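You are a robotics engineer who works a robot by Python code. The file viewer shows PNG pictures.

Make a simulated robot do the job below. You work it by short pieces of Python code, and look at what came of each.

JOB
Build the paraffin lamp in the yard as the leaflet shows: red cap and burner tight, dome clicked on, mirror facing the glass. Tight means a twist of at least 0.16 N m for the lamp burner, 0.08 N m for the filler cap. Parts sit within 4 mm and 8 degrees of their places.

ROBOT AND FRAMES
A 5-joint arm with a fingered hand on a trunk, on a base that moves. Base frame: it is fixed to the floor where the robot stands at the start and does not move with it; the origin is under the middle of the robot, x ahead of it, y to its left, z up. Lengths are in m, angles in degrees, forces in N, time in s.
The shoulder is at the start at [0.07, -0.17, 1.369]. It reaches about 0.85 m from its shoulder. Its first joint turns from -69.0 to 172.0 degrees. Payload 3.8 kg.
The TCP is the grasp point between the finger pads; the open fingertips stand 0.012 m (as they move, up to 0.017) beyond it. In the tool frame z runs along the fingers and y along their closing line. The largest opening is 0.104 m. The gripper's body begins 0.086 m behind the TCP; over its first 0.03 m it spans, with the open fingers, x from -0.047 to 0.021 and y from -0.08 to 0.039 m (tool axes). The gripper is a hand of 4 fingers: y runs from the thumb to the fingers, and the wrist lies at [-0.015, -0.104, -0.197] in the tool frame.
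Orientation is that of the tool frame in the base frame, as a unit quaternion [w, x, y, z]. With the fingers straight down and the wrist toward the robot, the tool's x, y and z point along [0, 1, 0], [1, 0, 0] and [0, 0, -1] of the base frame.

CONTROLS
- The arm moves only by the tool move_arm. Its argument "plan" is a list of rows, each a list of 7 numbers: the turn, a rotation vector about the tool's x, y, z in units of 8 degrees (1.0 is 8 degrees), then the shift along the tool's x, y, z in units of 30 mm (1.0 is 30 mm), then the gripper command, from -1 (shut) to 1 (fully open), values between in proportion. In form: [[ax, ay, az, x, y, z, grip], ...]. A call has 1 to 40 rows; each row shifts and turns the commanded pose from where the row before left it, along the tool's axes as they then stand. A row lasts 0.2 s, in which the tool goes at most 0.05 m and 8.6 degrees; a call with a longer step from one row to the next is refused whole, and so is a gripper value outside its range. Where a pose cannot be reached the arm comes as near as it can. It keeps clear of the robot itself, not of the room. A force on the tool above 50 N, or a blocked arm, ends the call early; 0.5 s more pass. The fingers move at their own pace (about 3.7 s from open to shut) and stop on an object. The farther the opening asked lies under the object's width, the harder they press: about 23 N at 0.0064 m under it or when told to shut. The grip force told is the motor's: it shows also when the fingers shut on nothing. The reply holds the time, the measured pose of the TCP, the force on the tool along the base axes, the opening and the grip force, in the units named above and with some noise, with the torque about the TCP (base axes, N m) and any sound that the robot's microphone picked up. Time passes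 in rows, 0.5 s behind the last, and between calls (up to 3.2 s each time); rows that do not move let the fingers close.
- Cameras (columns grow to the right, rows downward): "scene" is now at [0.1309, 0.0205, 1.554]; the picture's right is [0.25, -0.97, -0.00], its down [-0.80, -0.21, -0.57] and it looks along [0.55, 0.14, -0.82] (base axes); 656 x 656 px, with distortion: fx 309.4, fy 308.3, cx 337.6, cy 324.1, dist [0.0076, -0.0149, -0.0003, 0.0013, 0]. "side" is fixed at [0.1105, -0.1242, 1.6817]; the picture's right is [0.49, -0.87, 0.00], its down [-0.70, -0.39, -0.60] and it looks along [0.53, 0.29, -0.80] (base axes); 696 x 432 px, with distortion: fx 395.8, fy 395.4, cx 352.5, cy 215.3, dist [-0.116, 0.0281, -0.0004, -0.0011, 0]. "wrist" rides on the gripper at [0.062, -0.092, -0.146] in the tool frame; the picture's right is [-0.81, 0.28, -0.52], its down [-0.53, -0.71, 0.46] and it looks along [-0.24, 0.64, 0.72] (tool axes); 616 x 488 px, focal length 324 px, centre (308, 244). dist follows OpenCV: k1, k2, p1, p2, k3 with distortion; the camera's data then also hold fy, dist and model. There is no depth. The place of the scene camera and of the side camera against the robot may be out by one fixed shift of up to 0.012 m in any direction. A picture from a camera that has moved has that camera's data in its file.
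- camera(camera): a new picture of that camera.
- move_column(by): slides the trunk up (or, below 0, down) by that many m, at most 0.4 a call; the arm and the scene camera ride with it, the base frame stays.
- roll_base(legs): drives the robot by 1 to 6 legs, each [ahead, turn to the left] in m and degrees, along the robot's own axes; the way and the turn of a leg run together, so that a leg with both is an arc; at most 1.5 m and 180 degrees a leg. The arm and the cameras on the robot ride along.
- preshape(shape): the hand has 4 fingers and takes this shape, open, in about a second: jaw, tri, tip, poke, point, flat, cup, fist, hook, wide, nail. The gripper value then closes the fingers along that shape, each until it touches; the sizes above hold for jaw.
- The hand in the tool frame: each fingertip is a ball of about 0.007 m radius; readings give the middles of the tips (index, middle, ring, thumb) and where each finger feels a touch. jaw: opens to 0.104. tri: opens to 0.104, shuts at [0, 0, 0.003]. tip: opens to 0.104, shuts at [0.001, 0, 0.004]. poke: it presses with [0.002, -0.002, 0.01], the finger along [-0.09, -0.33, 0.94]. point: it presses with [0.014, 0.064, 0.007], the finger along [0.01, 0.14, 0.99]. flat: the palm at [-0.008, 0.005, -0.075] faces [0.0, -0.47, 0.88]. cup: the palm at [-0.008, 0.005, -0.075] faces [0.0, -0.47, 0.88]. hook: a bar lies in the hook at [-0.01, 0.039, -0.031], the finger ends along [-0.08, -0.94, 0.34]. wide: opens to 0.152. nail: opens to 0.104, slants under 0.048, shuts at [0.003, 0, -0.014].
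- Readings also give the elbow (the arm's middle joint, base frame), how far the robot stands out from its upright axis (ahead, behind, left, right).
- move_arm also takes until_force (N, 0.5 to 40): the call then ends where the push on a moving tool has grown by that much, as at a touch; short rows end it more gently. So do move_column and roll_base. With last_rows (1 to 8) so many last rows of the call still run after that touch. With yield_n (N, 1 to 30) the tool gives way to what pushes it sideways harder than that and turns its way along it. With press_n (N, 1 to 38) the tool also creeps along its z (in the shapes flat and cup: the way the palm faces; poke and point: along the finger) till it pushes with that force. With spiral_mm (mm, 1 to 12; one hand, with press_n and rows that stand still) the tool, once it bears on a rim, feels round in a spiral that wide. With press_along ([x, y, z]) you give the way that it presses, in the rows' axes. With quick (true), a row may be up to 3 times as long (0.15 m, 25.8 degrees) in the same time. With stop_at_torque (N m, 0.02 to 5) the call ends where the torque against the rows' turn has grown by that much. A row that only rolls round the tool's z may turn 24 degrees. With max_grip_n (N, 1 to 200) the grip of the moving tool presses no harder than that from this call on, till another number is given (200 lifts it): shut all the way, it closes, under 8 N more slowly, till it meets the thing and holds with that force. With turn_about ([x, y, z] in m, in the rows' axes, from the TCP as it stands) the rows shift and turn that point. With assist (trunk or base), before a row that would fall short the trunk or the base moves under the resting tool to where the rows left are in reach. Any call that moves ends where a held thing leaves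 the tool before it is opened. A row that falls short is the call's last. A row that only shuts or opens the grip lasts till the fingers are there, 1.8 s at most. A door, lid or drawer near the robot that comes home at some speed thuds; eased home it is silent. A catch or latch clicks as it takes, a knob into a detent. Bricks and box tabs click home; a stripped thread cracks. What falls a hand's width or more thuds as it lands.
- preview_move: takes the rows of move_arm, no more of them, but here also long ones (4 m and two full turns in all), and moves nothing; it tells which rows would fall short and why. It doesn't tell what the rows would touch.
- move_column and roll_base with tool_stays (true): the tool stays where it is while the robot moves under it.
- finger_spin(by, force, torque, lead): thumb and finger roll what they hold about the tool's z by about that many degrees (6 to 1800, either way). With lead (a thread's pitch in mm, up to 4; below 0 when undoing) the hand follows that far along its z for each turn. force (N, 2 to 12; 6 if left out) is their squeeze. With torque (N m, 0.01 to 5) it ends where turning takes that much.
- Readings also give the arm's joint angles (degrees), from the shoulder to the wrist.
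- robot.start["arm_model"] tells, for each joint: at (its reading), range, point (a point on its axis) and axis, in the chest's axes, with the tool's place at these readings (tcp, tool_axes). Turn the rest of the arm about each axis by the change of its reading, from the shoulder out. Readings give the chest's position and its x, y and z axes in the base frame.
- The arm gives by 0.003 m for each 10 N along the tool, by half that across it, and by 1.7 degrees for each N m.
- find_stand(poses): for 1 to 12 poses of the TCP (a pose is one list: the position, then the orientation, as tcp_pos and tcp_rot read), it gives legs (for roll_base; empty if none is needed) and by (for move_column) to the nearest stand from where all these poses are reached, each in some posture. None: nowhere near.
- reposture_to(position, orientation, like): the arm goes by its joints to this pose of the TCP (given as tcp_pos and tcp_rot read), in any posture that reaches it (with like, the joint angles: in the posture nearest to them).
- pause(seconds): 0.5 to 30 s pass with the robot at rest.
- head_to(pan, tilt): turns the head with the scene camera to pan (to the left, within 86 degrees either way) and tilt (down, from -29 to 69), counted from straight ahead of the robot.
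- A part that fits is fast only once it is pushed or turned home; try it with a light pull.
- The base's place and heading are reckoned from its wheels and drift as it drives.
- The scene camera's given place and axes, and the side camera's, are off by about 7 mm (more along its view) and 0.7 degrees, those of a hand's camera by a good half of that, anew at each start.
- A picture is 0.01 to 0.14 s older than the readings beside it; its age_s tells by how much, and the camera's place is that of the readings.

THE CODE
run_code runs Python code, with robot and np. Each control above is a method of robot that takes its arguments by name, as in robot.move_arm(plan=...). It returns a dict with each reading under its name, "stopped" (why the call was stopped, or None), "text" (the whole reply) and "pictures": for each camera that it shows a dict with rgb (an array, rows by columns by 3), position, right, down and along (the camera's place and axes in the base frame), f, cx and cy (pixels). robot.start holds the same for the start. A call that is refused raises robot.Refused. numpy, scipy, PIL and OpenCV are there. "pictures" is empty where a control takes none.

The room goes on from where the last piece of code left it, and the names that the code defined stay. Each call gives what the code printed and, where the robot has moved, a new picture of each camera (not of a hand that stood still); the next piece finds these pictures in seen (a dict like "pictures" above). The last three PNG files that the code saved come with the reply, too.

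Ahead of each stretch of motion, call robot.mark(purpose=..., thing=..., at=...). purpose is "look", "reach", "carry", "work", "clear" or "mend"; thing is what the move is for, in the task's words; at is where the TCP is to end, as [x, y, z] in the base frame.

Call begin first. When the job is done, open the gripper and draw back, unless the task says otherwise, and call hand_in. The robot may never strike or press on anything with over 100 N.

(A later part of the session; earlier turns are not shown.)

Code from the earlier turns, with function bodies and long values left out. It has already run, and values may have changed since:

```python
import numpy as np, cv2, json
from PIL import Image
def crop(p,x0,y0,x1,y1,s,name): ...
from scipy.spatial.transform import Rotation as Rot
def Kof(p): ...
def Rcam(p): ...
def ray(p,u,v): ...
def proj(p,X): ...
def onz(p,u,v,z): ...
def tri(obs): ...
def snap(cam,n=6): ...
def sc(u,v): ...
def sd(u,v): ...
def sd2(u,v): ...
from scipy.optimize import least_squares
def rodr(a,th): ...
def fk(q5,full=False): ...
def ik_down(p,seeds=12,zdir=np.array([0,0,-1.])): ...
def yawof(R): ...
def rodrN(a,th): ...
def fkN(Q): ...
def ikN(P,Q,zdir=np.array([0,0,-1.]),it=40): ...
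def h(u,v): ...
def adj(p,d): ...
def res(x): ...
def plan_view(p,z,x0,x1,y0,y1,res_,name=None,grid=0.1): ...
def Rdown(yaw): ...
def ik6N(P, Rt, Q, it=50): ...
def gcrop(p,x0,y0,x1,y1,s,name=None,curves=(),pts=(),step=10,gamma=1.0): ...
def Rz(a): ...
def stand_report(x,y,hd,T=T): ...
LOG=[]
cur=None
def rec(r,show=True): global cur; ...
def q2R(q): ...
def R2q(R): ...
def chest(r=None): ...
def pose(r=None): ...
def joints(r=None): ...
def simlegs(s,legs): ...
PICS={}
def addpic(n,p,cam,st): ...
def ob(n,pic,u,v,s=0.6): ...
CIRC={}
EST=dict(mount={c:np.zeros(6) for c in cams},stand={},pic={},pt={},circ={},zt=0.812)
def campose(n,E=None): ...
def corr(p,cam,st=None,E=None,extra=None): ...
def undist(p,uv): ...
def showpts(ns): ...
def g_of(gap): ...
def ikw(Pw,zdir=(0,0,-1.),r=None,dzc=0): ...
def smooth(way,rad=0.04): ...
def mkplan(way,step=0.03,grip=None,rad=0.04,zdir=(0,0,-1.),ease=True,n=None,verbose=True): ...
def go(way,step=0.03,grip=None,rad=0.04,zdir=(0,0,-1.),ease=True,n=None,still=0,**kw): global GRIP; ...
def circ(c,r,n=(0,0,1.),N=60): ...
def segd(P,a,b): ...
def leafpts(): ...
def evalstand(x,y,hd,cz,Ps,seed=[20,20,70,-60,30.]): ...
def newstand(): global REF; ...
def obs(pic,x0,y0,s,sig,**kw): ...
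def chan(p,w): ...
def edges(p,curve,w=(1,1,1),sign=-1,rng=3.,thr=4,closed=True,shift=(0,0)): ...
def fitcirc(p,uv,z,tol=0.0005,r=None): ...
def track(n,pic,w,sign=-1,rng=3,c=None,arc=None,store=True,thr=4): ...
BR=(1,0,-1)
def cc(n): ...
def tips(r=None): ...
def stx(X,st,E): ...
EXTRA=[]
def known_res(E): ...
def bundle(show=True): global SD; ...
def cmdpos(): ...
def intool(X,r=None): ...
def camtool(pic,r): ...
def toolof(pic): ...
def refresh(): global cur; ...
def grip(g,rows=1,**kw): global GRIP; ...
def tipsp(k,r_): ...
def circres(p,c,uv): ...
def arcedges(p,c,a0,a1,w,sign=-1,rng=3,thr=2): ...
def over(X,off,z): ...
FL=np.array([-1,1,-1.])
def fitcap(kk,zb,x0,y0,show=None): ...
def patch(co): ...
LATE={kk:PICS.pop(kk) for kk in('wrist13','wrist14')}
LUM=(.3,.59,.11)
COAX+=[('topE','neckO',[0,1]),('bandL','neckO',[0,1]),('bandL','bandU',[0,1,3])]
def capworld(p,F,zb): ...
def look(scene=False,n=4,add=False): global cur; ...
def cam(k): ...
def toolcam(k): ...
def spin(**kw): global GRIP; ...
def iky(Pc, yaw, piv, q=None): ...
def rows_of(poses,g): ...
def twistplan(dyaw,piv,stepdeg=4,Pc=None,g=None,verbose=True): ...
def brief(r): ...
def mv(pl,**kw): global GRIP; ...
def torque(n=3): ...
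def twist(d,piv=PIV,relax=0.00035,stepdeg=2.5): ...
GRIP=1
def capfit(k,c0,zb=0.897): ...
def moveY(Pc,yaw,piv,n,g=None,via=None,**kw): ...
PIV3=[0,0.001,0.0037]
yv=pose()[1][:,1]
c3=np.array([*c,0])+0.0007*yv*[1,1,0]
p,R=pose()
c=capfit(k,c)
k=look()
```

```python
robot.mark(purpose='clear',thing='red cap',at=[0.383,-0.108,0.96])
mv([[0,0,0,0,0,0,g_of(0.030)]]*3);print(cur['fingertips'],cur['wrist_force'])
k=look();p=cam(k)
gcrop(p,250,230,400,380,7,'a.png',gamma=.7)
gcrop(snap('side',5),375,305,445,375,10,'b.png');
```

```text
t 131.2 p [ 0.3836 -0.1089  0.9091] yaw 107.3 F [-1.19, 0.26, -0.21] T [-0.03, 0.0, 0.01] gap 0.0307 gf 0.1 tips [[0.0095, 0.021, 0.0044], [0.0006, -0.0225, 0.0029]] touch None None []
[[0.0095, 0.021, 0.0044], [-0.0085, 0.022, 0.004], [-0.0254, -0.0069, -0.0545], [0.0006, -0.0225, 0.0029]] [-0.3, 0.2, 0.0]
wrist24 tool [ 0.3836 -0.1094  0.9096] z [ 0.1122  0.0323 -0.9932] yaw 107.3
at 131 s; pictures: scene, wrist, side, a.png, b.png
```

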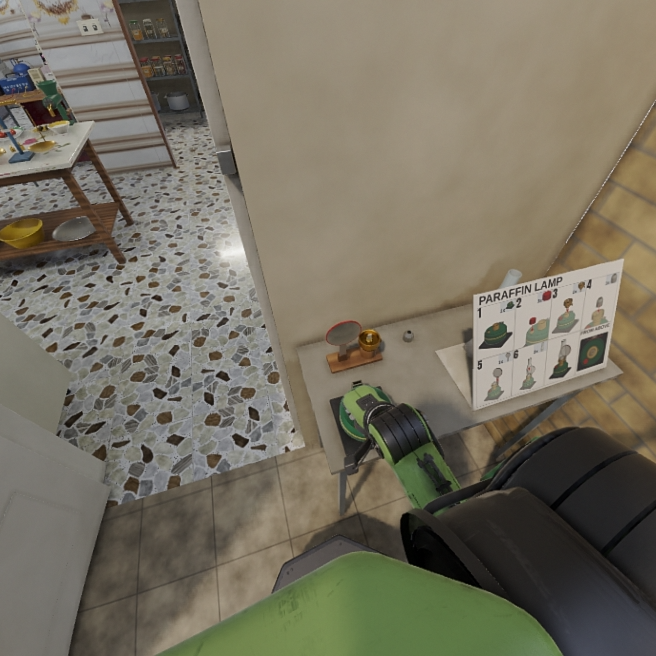

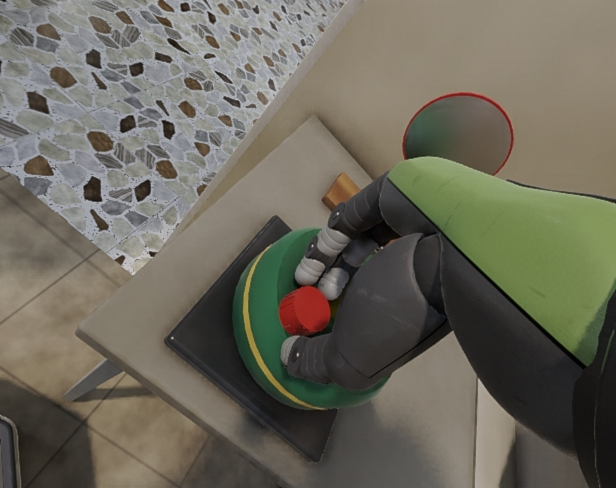

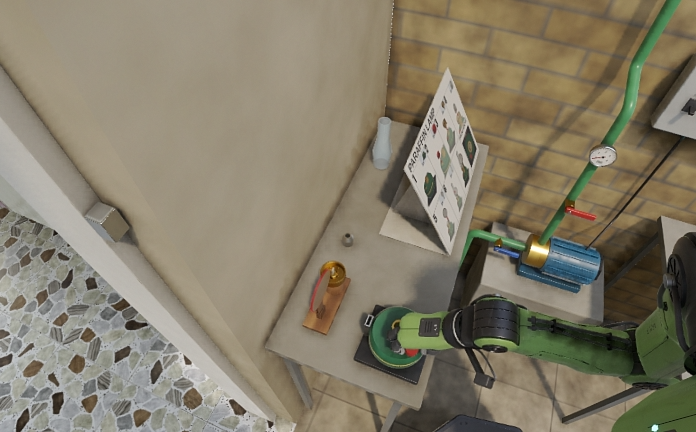

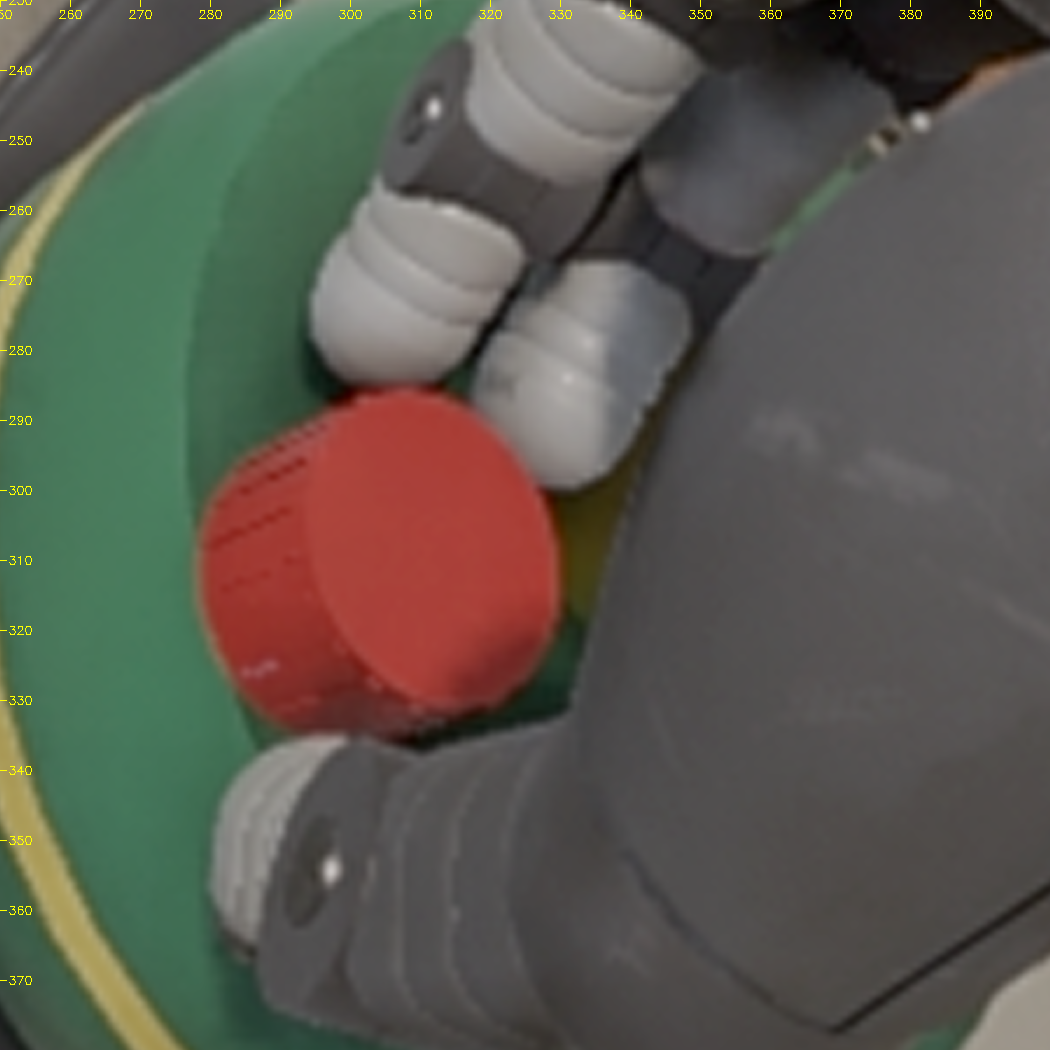

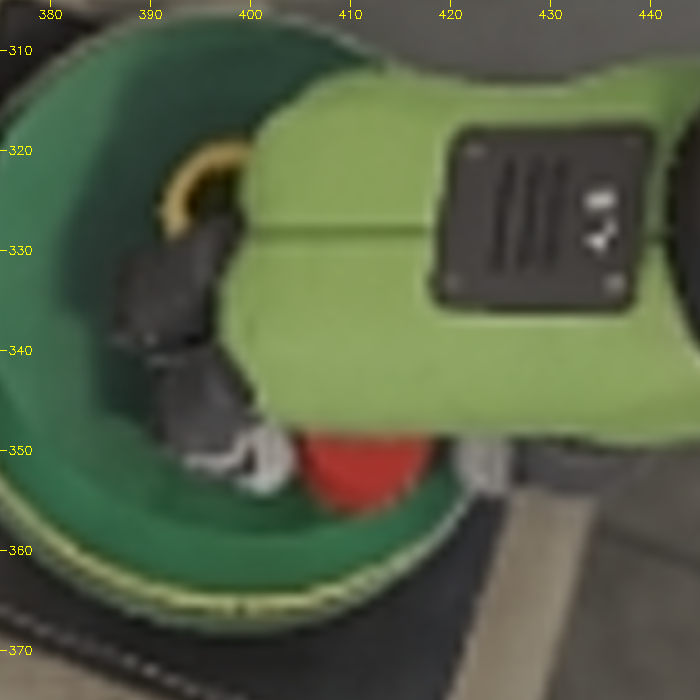

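```python
print(set(k_ for l in LOG for k_ in l))
bundle(False)
def mirror_curve(x,N=120):
    n=np.array([np.cos(np.radians(x[4]))*np.cos(np.radians(x[5])),np.sin(np.radians(x[4]))*np.cos(np.radians(x[5])),np.sin(np.radians(x[5]))]);return circ(x[:3],x[3],n,N)
def curveres(p,curve,uv):
    q=proj(p,curve);a=q;b=np.roll(q,-1,0);d=b-a
    t=np.clip(((uv[:,None]-a)*d).sum(2)/(d*d).sum(1),0,1);e=uv[:,None]-a-t[:,:,None]*d;i=np.linalg.norm(e,axis=2).argmin(1)
    e=e[np.arange(len(uv)),i];dd=d[i]/np.linalg.norm(d[i],axis=1,keepdims=True);return e[:,0]*dd[:,1]-e[:,1]*dd[:,0]
xm=np.r_[EST['pt']['mirror'],0.046,98.5,0]
mk_=['wrist2','wrist3','wrist4','wrist9','wrist10','scene4','side0']
for it,rg in enumerate((8,5,3,2)):
    ed={kk:edges(campose(kk),mirror_curve(xm),(1,-1,0),sign=1,rng=rg if 'wr' in kk else 2,thr=8) for kk in mk_};cp_={kk:campose(kk) for kk in mk_}
    s=least_squares(lambda x:np.concatenate([curveres(cp_[kk],mirror_curve(x),ed[kk]) for kk in mk_ if len(ed[kk])]),xm,x_scale=[1e-3]*4+[1,1],loss='cauchy');xm=s.x
print(xm,np.median(np.abs(s.fun)),{kk:len(v) for kk,v in ed.items()})
B=EST['circ']['burnO'];print(B,np.linalg.norm(B[:2]-xm[:2]))
showpts('woodNL woodNR woodFR plateNL plateNR plateFR plateFL')
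Image.fromarray(np.vstack([gcrop(campose('wrist2'),150,150,330,305,6,None,[mirror_curve(xm),cc('burnO'),cc('burnO')-[0,0,.018],circ([B[0],B[1],0.83],0.02)],step=20,gamma=.7),gcrop(campose('wrist4'),50,240,230,360,6,None,[mirror_curve(xm),cc('burnO'),cc('burnO')-[0,0,.018],circ([B[0],B[1],0.83],0.02)],step=20,gamma=.7)])).save('a.png')
```

```text
{'gripper_force', 'finger_gap', 'robot x, y, heading', 'wrist_force', 'ft_torque', 'text', 'tcp_rot', 't', 'stands out', 'head pan, tilt', 'a touch in row 11; it went on from row 13', 'strokes', 'stopped in row 3', 'tcp_pos', 'fingers rolled', 'trunk travel left (down, up)', 'chest position', 'touch', "joints allow a turn about the tool's z of", 'stopped', 'shape', 'arm_model', 'cut short', 'stopped in row 7', 'fingertips', 'stopped in row 9', 'stopped in row 5', 'joint angles', 'mean force', 'elbow', 'chest axes'}
[ 0.3829  0.0993  0.9583  0.0436 98.9312  1.3788] 0.3006927848732616 {'wrist2': 88, 'wrist3': 75, 'wrist4': 43, 'wrist9': 88, 'wrist10': 91, 'scene4': 61, 'side0': 59}
[0.4564 0.1203 0.9006 0.0295] 0.07647663191246508
  woodNL [0.3382 0.1316 0.829 ] [1.3 1.7 2.5]
  woodNR [0.3468 0.0741 0.8256] [1.2 1.5 2. ]
  woodFR [0.4946 0.0964 0.8306] [1.8 1.7 4.3]
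  plateNL [ 0.3249 -0.0029  0.8339] [1.1 1.3 1.7]
  plateNR [ 0.3359 -0.1441  0.836 ] [1.  1.2 2.7]
  plateFR [ 0.4707 -0.1344  0.8369] [1.3 1.  2.2]
  plateFL [0.4639 0.0089 0.8273] [1.4 1.  3.4]
at 131 s; pictures: a.png
```

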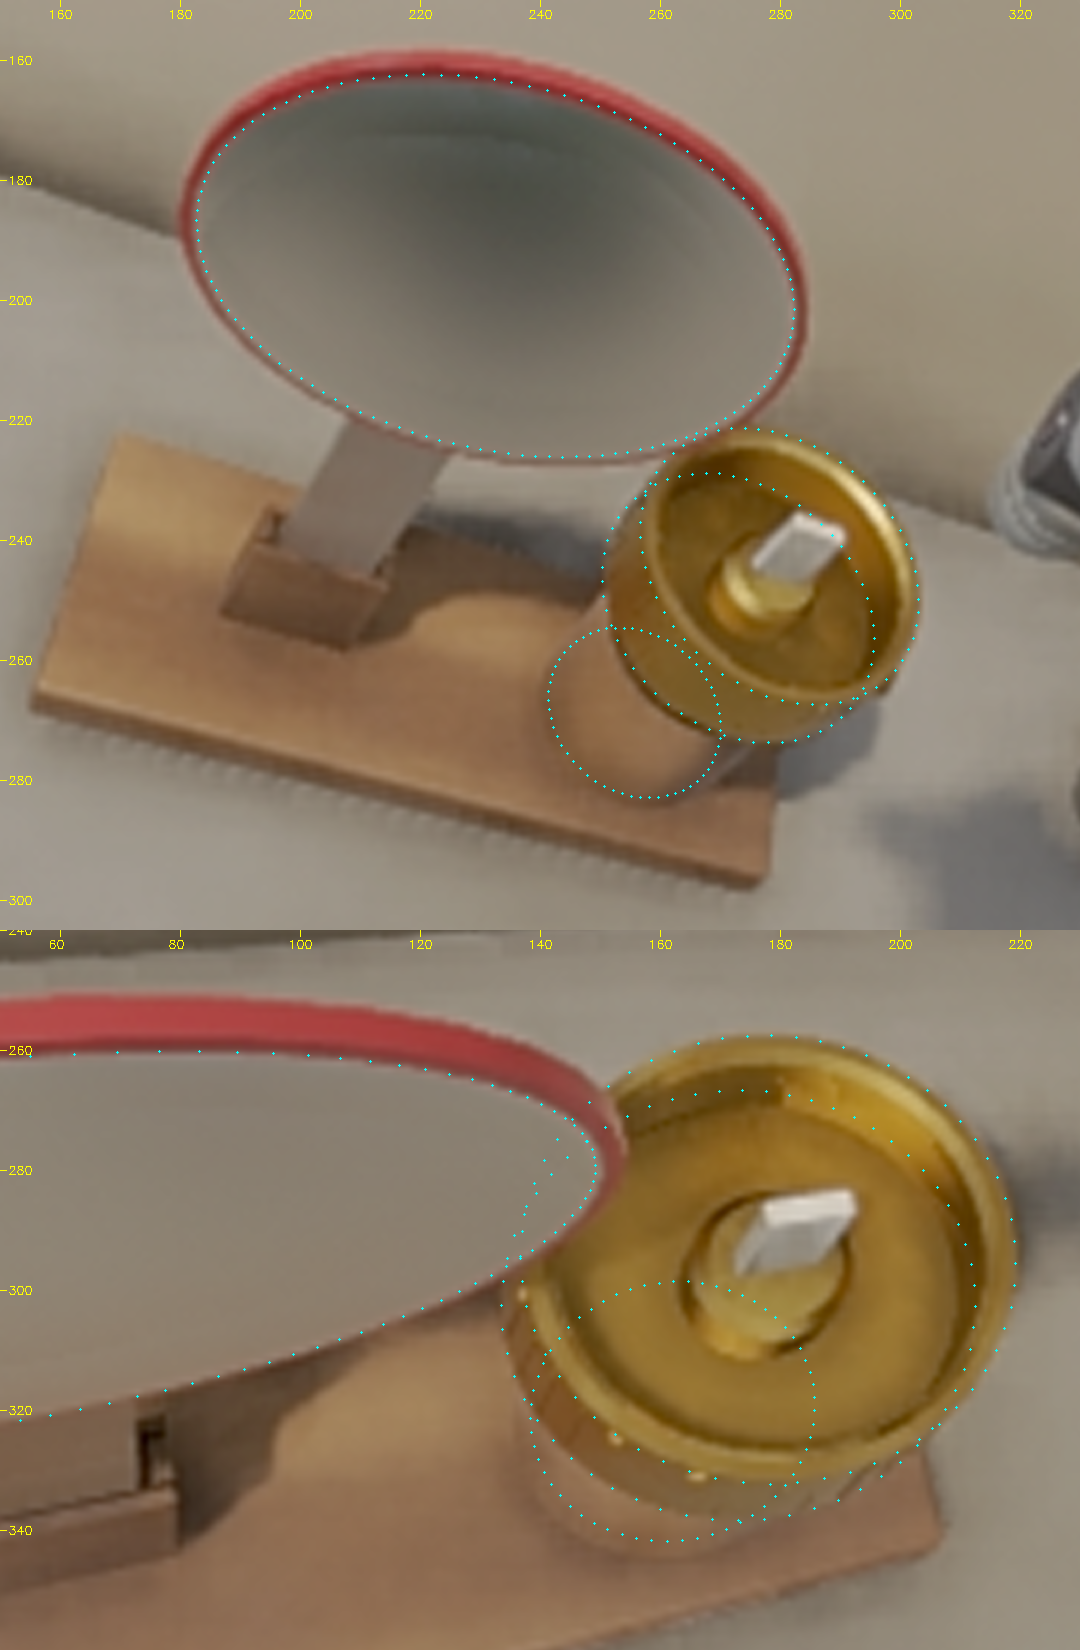

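```python
def go(way,step=0.03,grip=None,rad=0.04,zdir=(0,0,-1.),ease=True,n=None,still=0,**kw):
    pl=mkplan(way,step,grip,rad,zdir,ease,n);pl+=[[0,0,0,0,0,0,pl[-1][6]]]*still
    r=mv(pl,**kw);p,R=pose();print('   err mm',((p-way[-1])*1000).round(1),'z axis',R[:,2],[k_ for k_ in r if k_.startswith('a touch')]);return r
robot.mark(purpose='reach',thing='lamp burner',at=[0.456,0.12,0.897])
p,R=pose();P0=p+R@np.array(PIV3)
endp=np.array([0.432,-0.05,0.975]);yw=yawof(ikw(endp)[2][0]);print(yw)
ps=[];q=None
for X,y_ in((P0+[0,0,.008],108),(P0+[0,0,.02],107.5),(P0+[0.002,0.003,.036],104),(P0+[0.012,0.014,.05],97),(P0+[0.028,0.034,.06],88),(P0+[0.041,0.051,.064],yw+3),(endp-[0,0,.0037],yw)):
    q,ok,a,M=iky(X,y_,np.array(PIV3),q);assert ok;ps.append((a,M))
pl=rows_of(ps,GRIP);print(np.linalg.norm(np.array(pl)[:,:3],axis=1).round(2))
def subdiv(ps):
    p,R=pose();out=[]
    for a,M in ps:
        rv=Rot.from_matrix(R.T@M).as_rotvec();n=int(np.ceil(max(np.degrees(np.linalg.norm(rv))/8,np.linalg.norm(a-p)/0.045,1e-6)))
        out+=[(p+(a-p)*i/n,R@Rot.from_rotvec(rv*i/n).as_matrix()) for i in range(1,n+1)];p,R=a,M
    return out
mv(rows_of(subdiv(ps),GRIP))
rec(robot.preshape(shape='tip'),False);GRIP=1
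kF=look()
go([[0.47,0.04,0.975],[0.461,0.121,0.945]],grip=g_of(0.078),step=0.025)
k=look();p=cam(k)
gcrop(cam(kF),100,230,340,488,5,'a.png',[cc('neckO')],step=20,gamma=.8)
gcrop(p,140,200,400,440,5,'b.png',[cc('burnO'),mirror_curve(xm)],step=20,gamma=.7);
```

```text
78.8384248030583
[0.11 0.06 0.48 0.92 1.16 0.78 0.38]
t 133.3 p [ 0.4317 -0.0506  0.9751] yaw 79.0 F [-0.4, -0.7, 0.5] T [0.05, 0.03, 0.0] gap 0.0307 gf 0.0 tips [[0.0095, 0.021, 0.0044], [0.0006, -0.0225, 0.0029]] touch None None []
wrist25 tool [ 0.4316 -0.0513  0.9744] z [-0.0035  0.0034 -1.    ] yaw 79.0
rows 10 end q [ 14.  21.  97. -81.  35.] yaw 70.8
t 136.9 p [0.4604 0.1222 0.9465] yaw 70.5 F [-0.5, -0.1, 0.2] T [0.03, -0.04, -0.02] gap 0.0781 gf 0.1 tips [[0.0002, 0.0459, 0.0038], [0.0003, -0.0473, 0.0034]] touch None None []
   err mm [-0.6  1.2  1.5] z axis [-0.0023 -0.0016 -1.    ] []
wrist26 tool [0.461  0.1221 0.9461] z [-0.0018 -0.0027 -1.    ] yaw 70.6
at 137 s; pictures: scene, wrist, side, a.png, b.png
```

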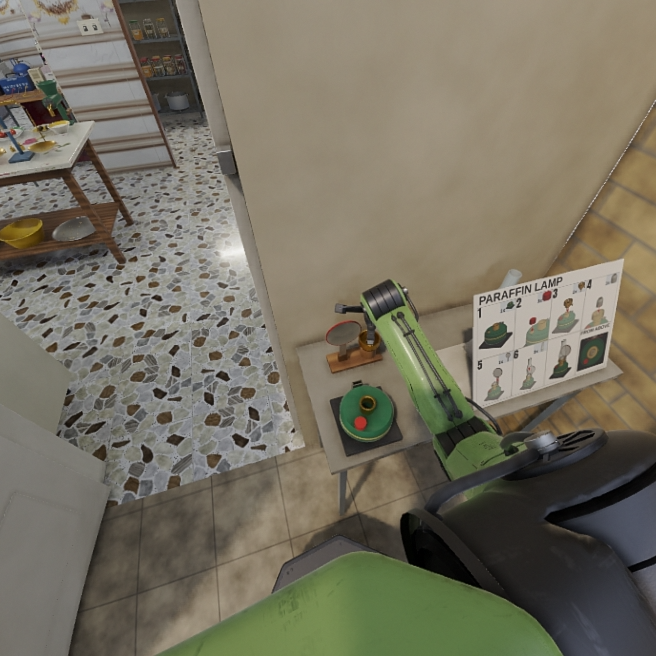

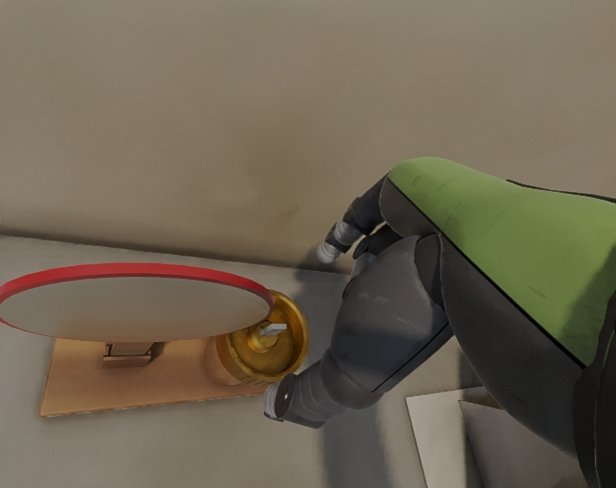

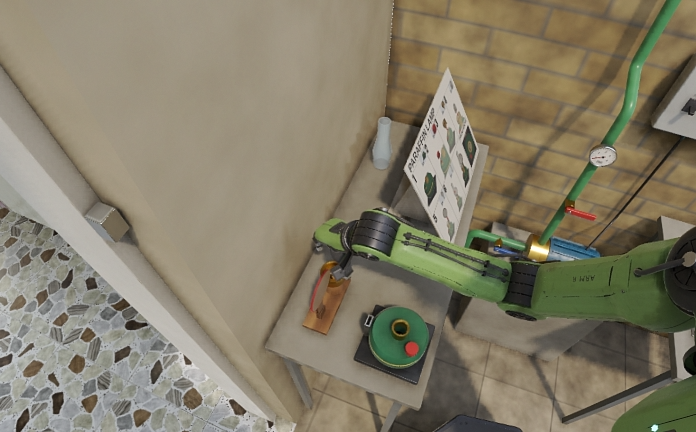

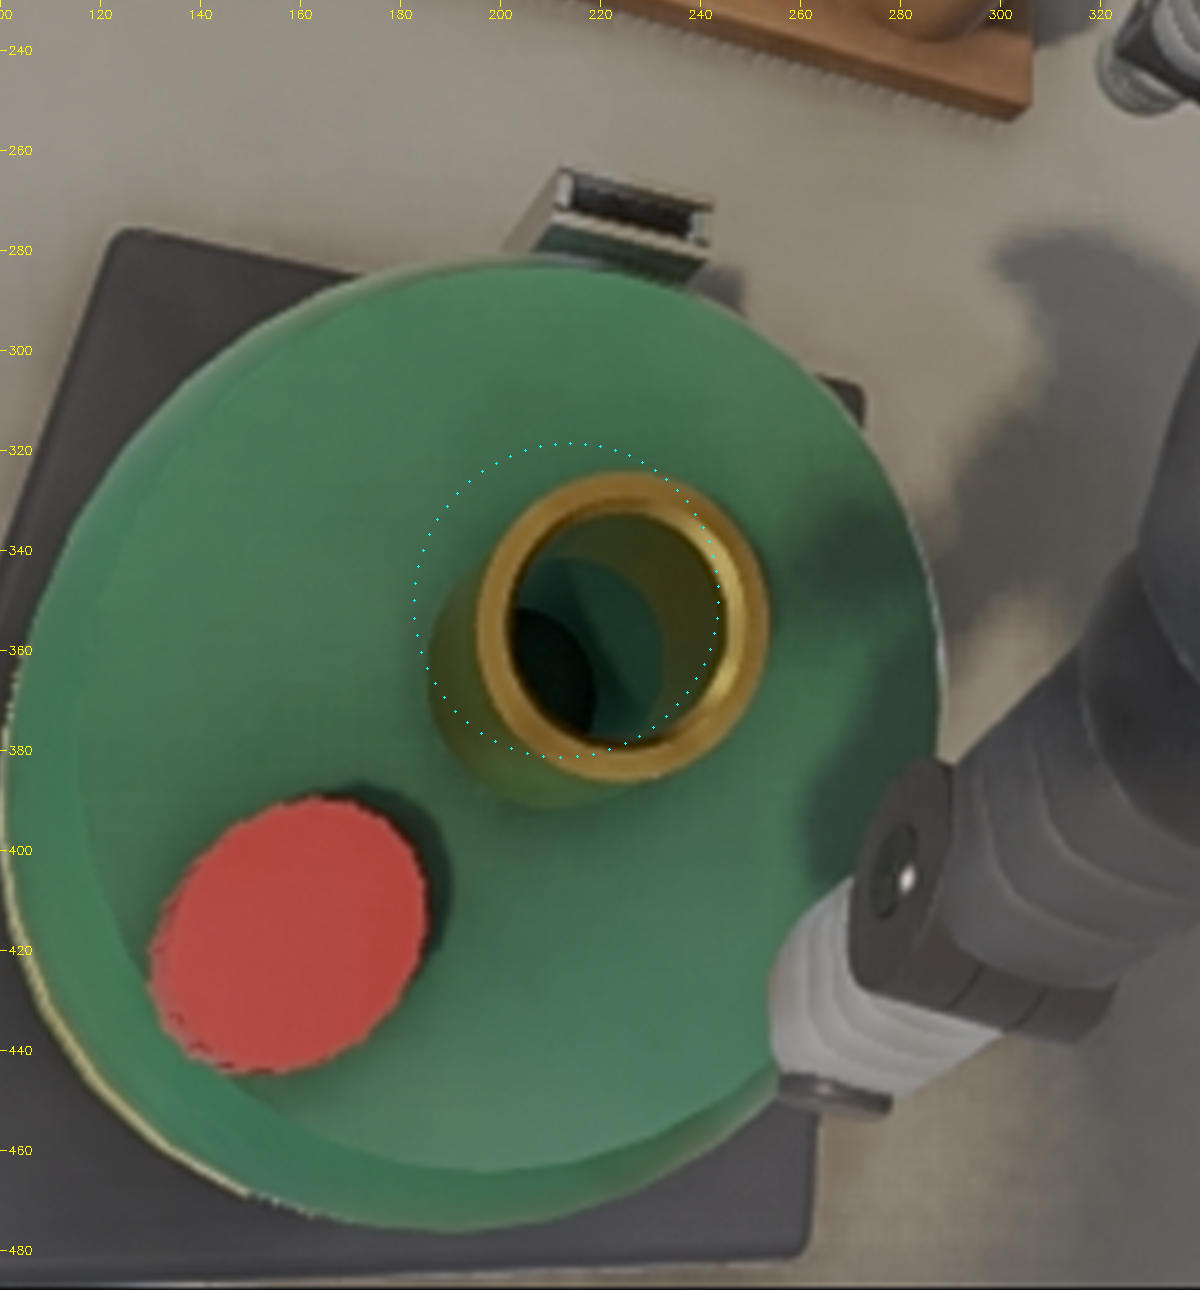

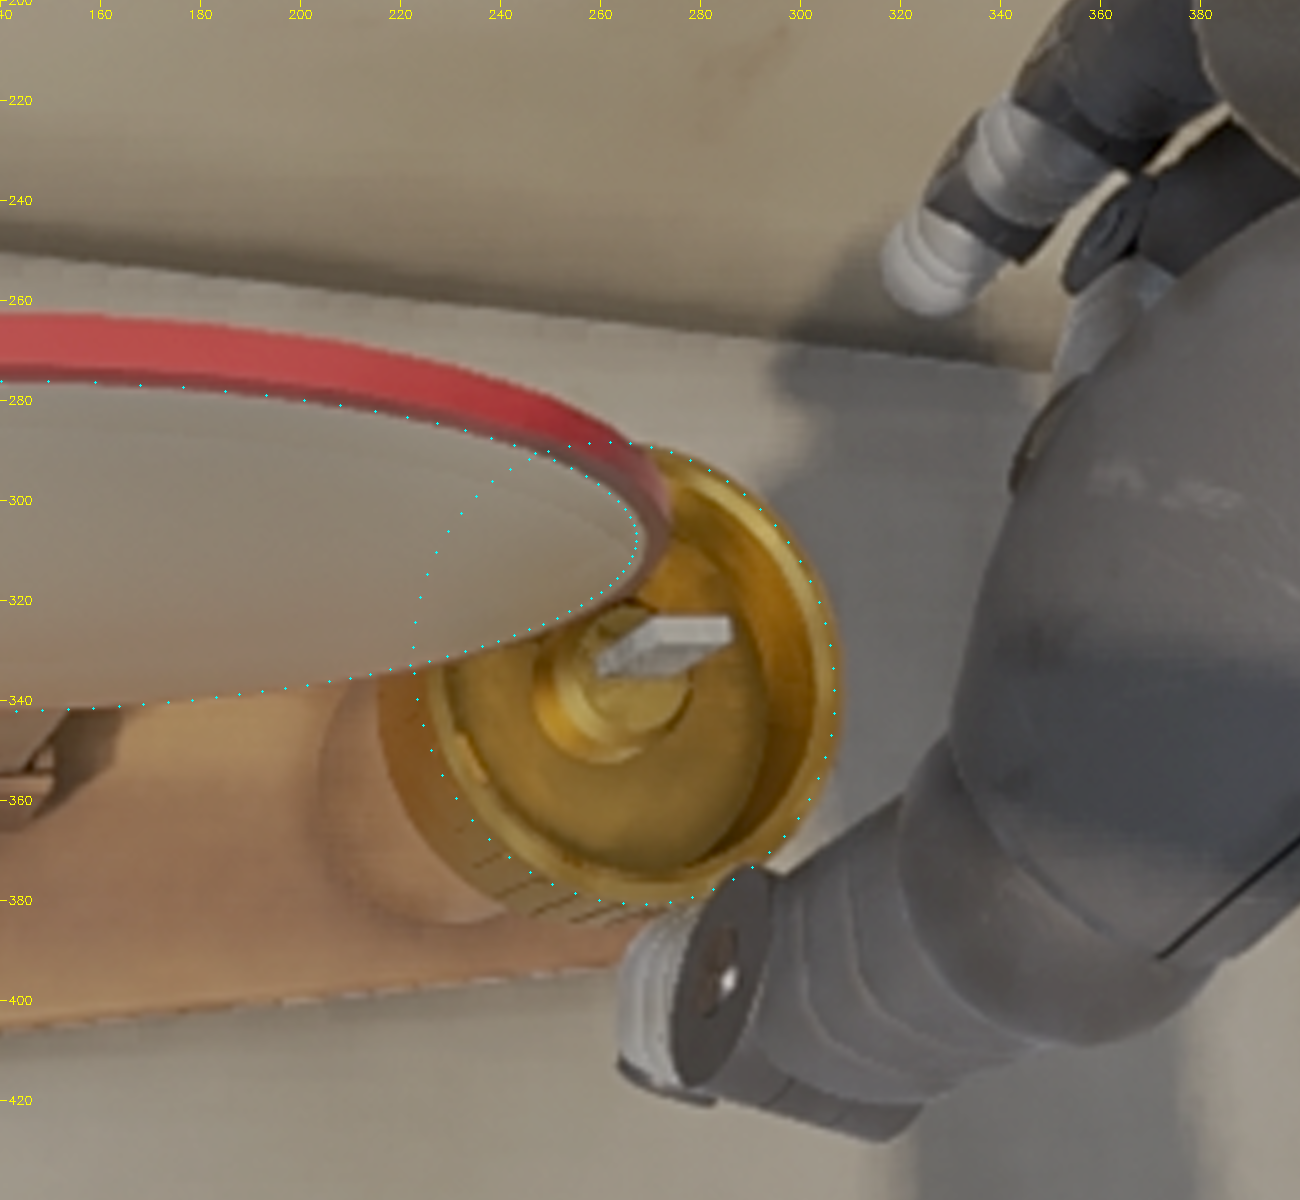

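```python
PICS[k]=LATE[k];PICS[kF]=LATE[kF]
obs(k,0,0,1,1.5,woodNR=(40,415),leafbaseNL=(405.5,397));obs(kF,100,230,5,1.5,woodFR=(1033,103))
def track2(n,pic,c,arcs,rng=3,store=True):
    p=cam(pic) if isinstance(pic,str) else pic;c=np.array(c,float);r0=c[3];tol=0.7*np.linalg.norm(c[:3]-p['position'])/p['f']
    for rg in(rng,1.5):
        uv=np.vstack([arcedges(p,c,a0,a1,w,sg,rg,1.5) for a0,a1,w,sg in arcs]);c,uv=fitcirc(p,uv,c[2],tol,r0)
    print(' ',n,c,len(uv))
    if store: CIRC.setdefault(n,{})[pic]=uv;EST['circ'].setdefault(n,c)
    return c
B=EST['circ']['burnO']+[0.0012,0,0,-0.0008]
track2('burnO',k,B,[(-50,70,BR,-1),(175,270,LUM,-1)])
track2('burnO','wrist4',B,[(-50,120,BR,-1),(200,280,LUM,-1)])
track2('burnO','wrist2',B,[(-40,100,BR,-1),(180,300,LUM,-1)])
c2=track2('neck2',kF,[*onz(cam(kF),224.6,355,0.923),0.018],[(0,360,(1,0,0),-1)])
COAX.append(('neck2','neckO',[2,3]))
EXTRA.append(lambda E:[(E['circ']['topE'][2]-0.895)/0.0008])
bundle()
B=EST['circ']['burnO']
def rel(n,k):
    # where circle n lies by this picture's own pose reading
    a=campose(k);b=corr(*PICS[k]);X=EST['circ'][n][:3];return b['position']+Rcam(b).T@Rcam(a)@(X-a['position'])
print(rel('burnO',k),rel('neck2',kF))
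```

```text
burnO [0.4579 0.1205 0.9006 0.0295] 48
  burnO [0.4566 0.1205 0.9006 0.0293] 61
  burnO [0.4568 0.1207 0.9006 0.0291] 62
  neck2 [ 0.406  -0.0722  0.923   0.0179] 90
cost 78.6 zt 0.8199 (0.5) stand {0: array([-0.0151,  0.0014,  0.9859]), 1: array([ 0.0007,  0.0003, -0.0612])} 
mount {'scene': array([ 0.0101,  0.0066,  0.0027,  0.0396, -0.3653, -0.256 ]), 'side': array([ 0.006 , -0.0024, -0.0018,  0.1362,  0.3331,  0.2015]), 'wrist': array([-0.0017, -0.0008,  0.0038,  0.1845, -0.1495, -0.0406])} 
bad [('scene0', 'plateNR', [0.1, 1.8]), ('side0', 'tabNL', [-0.3, -1.6]), ('wrist11', 'topE', 0.52)]
 circ neckO [ 0.3993 -0.0701  0.9205  0.0182] [0.8 0.8 1.1 0.1]
 circ fillO [ 0.3738 -0.1062  0.9058  0.0079] [0.8 0.9 0.9 0.1]
 circ burnO [0.4567 0.12   0.9018 0.029 ] [1.  1.1 1.8 0.2]
 circ domeT [0.587  0.1579 0.8531 0.0095] [1.2 0.8 2.  0.1]
 circ fillI [ 0.3738 -0.1062  0.9064  0.0055] [0.8 0.9 0.9 0.1]
 circ topE [ 0.3993 -0.0702  0.8956  0.0559] [0.8 0.8 0.7 0.2]
 circ neck2 [ 0.4069 -0.0712  0.9205  0.0181] [1.3 1.3 1.1 0.1]
[0.4571 0.12   0.9022] [ 0.4069 -0.0712  0.92  ]
at 137 s; pictures: none, as the robot has not moved
```

```python
go([[0.4575,0.1205,0.92],[0.4572,0.1203,0.8975]],step=0.012)
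k=look();tc=toolcam(k);zb=0.902-pose()[0][2]
cb=track2('b',tc,[0,0,zb,0.029],[(-10,80,BR,-1),(100,140,BR,-1),(160,240,LUM,-1)],store=False)
gcrop(tc,220,220,400,420,6,'a.png',[circ(cb[:3],cb[3])]+[circ(np.array(f)*FL,.007,np.array(f)*FL-tc['position']) for f in cur['fingertips'][::3]],step=20,gamma=.7)
gcrop(snap('side',4),295,230,385,340,8,'b.png');
```

```text
rows 7 end q [ 12.  19.  90. -71.  32.] yaw 74.4
t 138.7 p [0.458  0.1206 0.8967] yaw 74.1 F [-0.2, -0.5, 0.3] T [0.02, -0.04, 0.0] gap 0.078 gf 0.1 tips [[0.0002, 0.0459, 0.0038], [0.0003, -0.0473, 0.0034]] touch None None []
   err mm [ 0.8  0.3 -0.8] z axis [-0.0034  0.0045 -1.    ] []
wrist27 tool [0.4576 0.1204 0.8968] z [-0.0026  0.0032 -1.    ] yaw 74.1
  b [-0.0005  0.0007  0.0052  0.028 ] 12
at 139 s; pictures: scene, wrist, side, a.png, b.png
```

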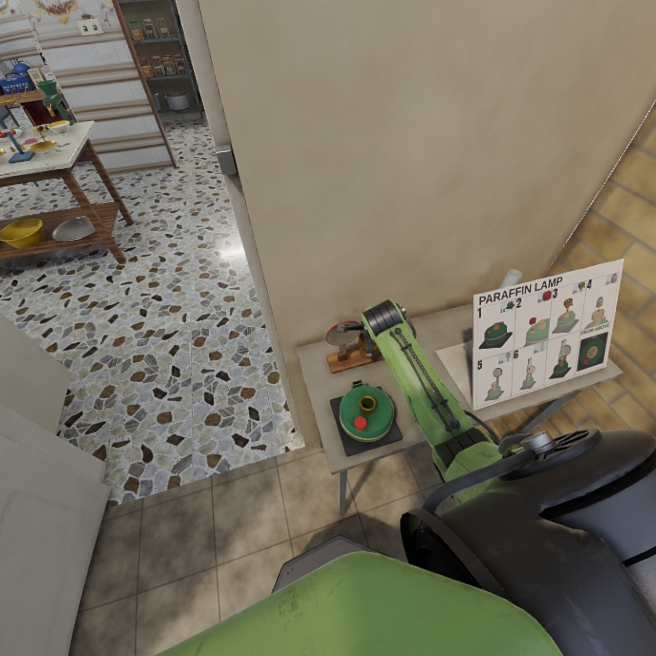

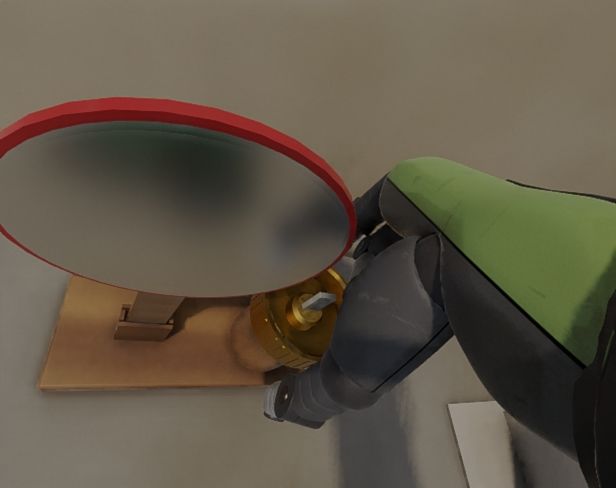

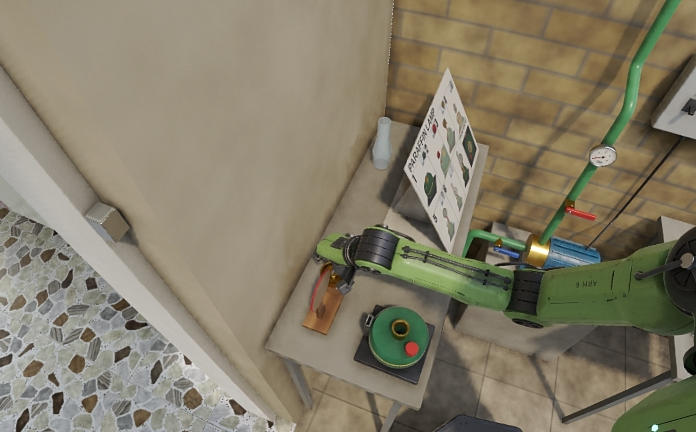

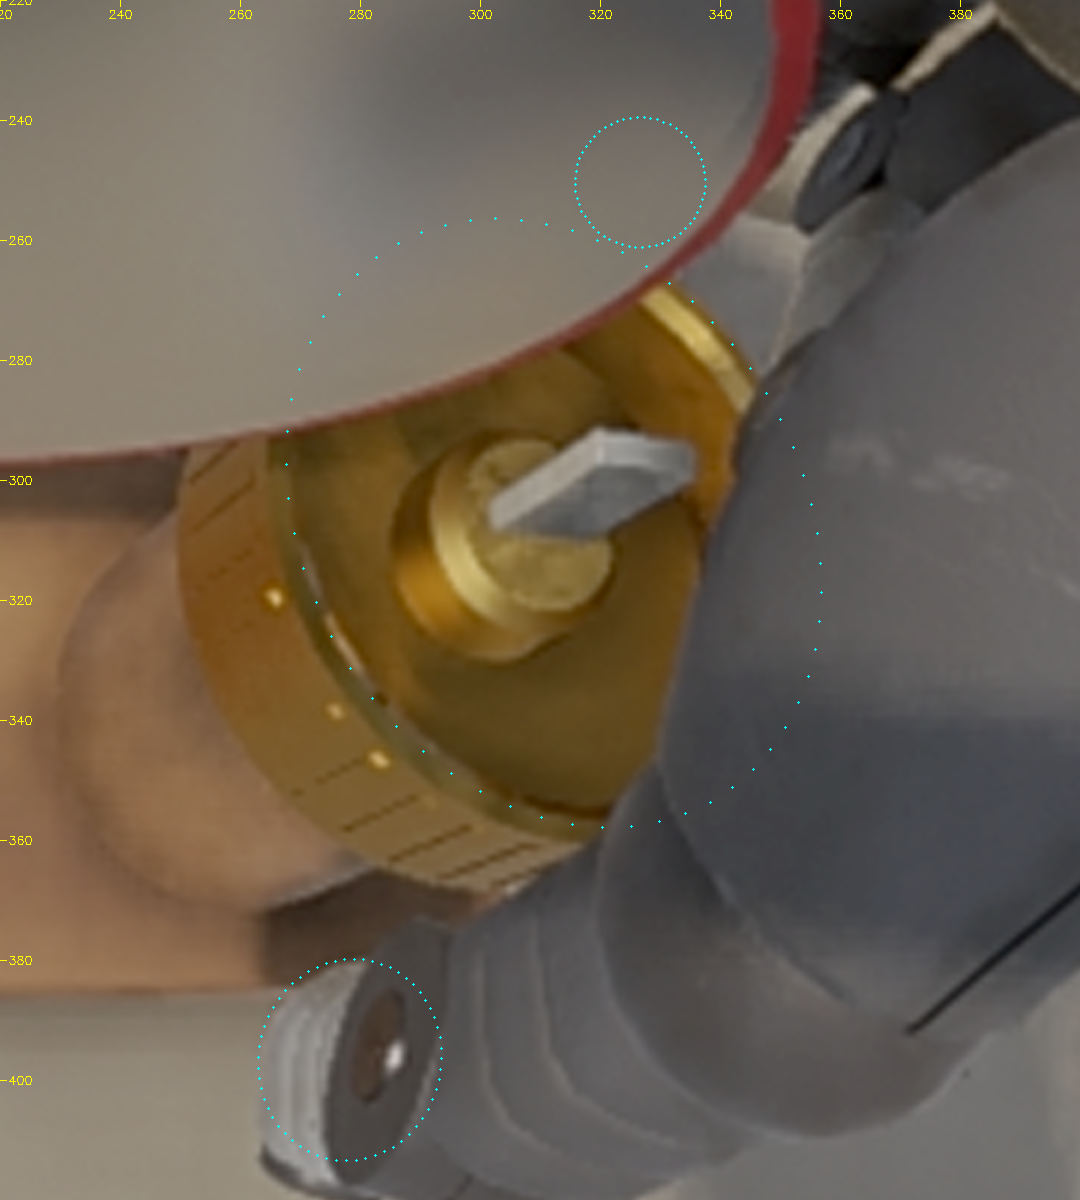

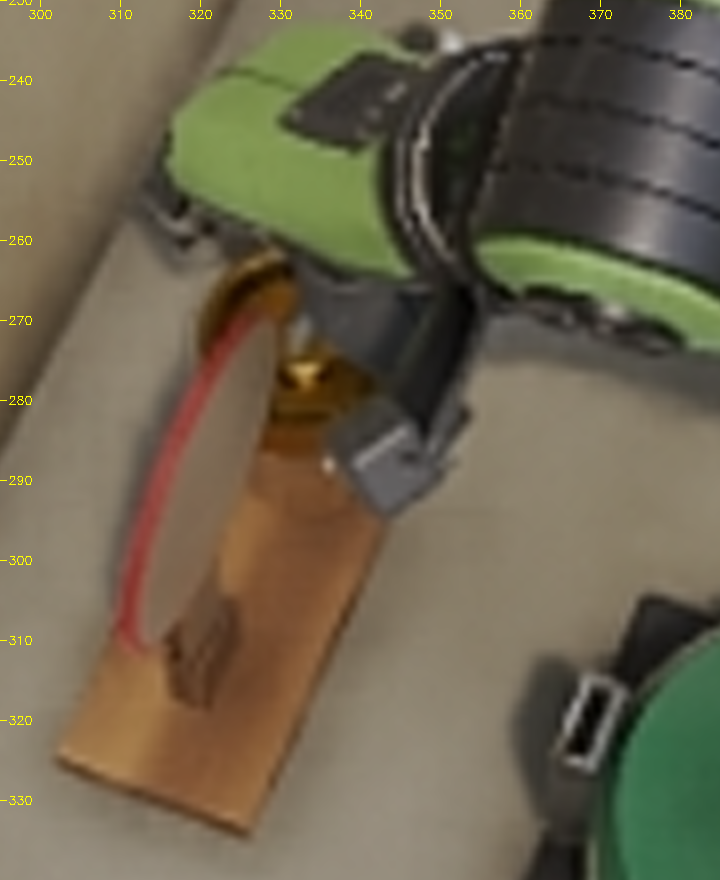

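```python
p,R=pose()
go([p+R@np.array([0.0012,0,0])],grip=g_of(0.066),n=2,ease=False)
mv([[0,0,0,0,0,0,-1]]*3,max_grip_n=11)
kG=look();pG=pose()[0]
gcrop(toolcam(kG),220,220,400,420,5,'a.png',step=20,gamma=.7);
```

```text
rows 2 end q [ 12.  19.  90. -71.  32.] yaw 74.5
t 139.6 p [0.4578 0.1204 0.8974] yaw 74.6 F [-0.1, 0.5, -1.0] T [0.0, 0.01, 0.01] gap 0.0683 gf 0.0 tips [[0.0, 0.0387, 0.0044], [-0.0002, -0.0391, 0.0034]] touch None None []
   err mm [ 1.3 -0.3  0.6] z axis [ 0.0005  0.004  -1.    ] []
t 140.9 p [0.4579 0.1205 0.8973] yaw 74.6 F [0.0, 0.02, -0.14] T [0.01, 0.0, -0.01] gap 0.0517 gf 10.6 tips [[-0.0015, 0.033, 0.0034], [0.0007, -0.0348, 0.0027]] touch [[-0.0002, 0.0287, 0.0045], None, None, [-0.0003, -0.0287, 0.003]] None []
wrist28 tool [0.4565 0.1199 0.897 ] z [ 0.0006  0.0025 -1.    ] yaw 74.6
at 141 s; pictures: scene, wrist, side, a.png
```

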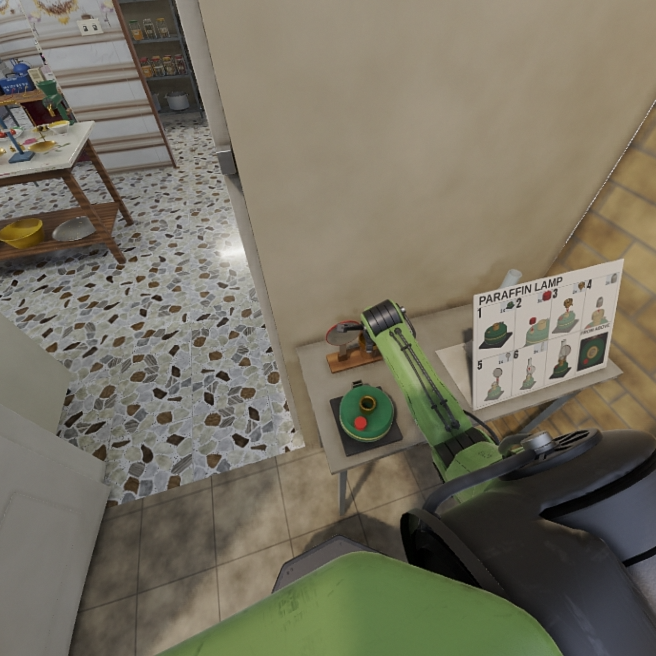

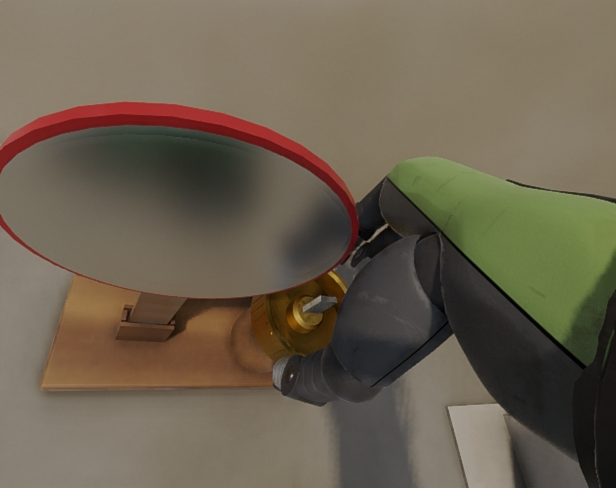

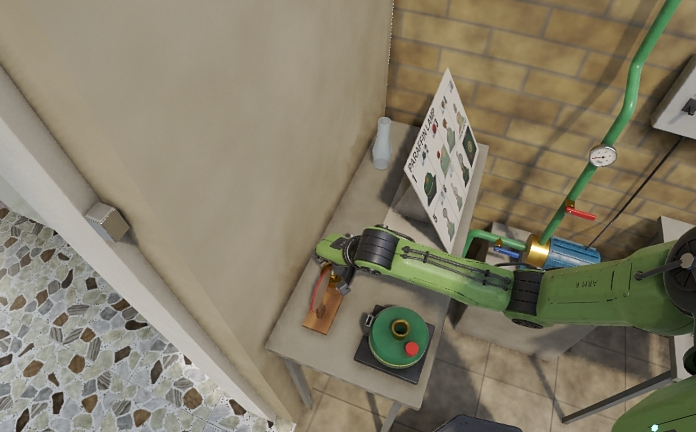

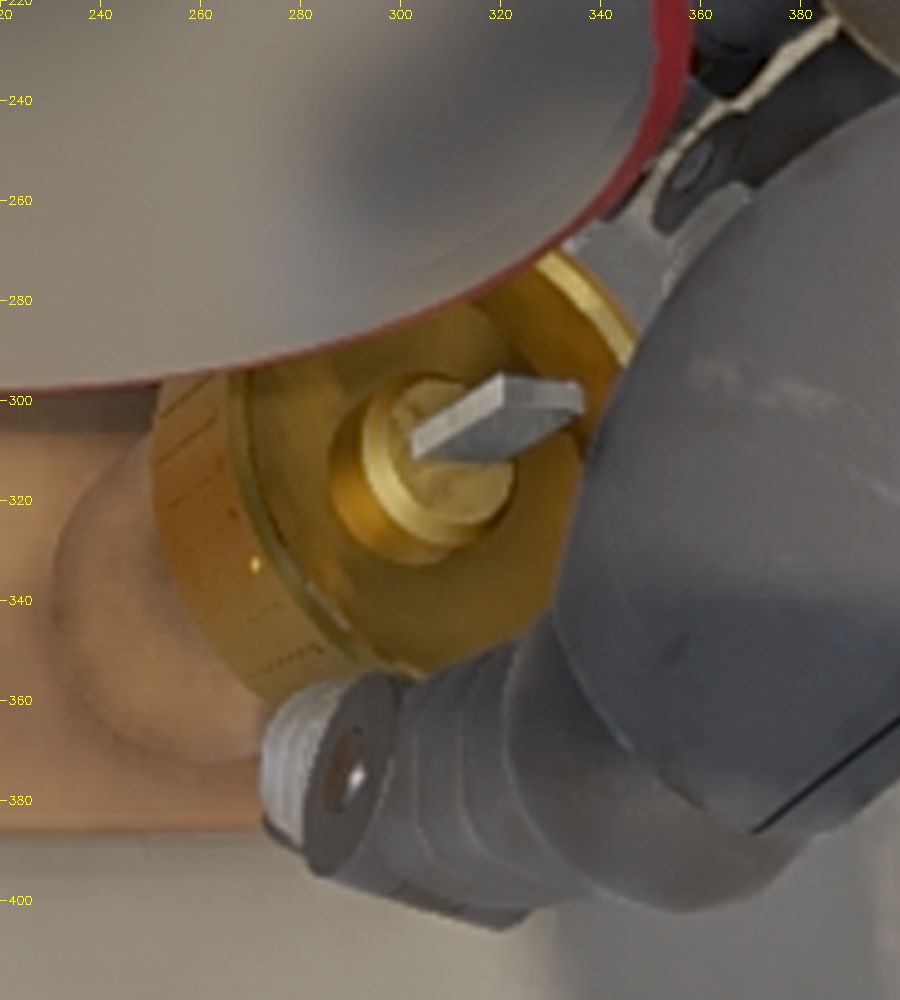

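```python
N2=EST['circ']['neck2'].copy()
robot.mark(purpose='carry',thing='lamp burner',at=[float(N2[0]),float(N2[1]),0.95])
p0=pose()[0]
go([p0+[0.0005,0,0.025],p0+[0.003,0,0.058],[0.478,0.09,0.985],[0.455,0.0,1.0]],step=0.014,rad=0.015)
k=look();Sc=snap('scene',5);Sd=snap('side',5);p,R=pose()
cv_=[circ(p+[0,0,.005],.029),circ(p+[0,0,-.013],.029),[p+[0,0,-z] for z in np.arange(0,0.081,0.01)]]
gcrop(toolcam(k),200,220,400,420,5,'a.png',[[[0,0,-z] for z in np.arange(0,0.081,0.01)]],step=20,gamma=.7)
ims=[]
for q in(corr(Sc,'scene'),corr(Sd,'side')):
    u,v=proj(q,p)[0].round();ims.append(gcrop(q,u-35,v-30,u+35,v+45,10,None,cv_,gamma=.7))
Image.fromarray(np.hstack(ims)).save('b.png')
```

```text
rows 16 end q [  -0.   25.  129. -100.   44.] yaw 68.2
t 144.6 p [0.4549 0.0004 1.0011] yaw 68.3 F [0.3, 0.6, -1.4] T [0.01, 0.01, -0.01] gap 0.051 gf 11.0 tips [[0.0, 0.0331, 0.0036], [0.0007, -0.0348, 0.0027]] touch [[-0.0005, 0.0287, 0.0044], None, None, [-0.0001, -0.0286, 0.003]] None []
   err mm [-0.1  0.4  1.1] z axis [ 0.0016 -0.0023 -1.    ] []
wrist29 tool [0.4553 0.0007 1.0011] z [ 0.0009 -0.0026 -1.    ] yaw 68.3
at 145 s; pictures: scene, wrist, side, a.png, b.png
```

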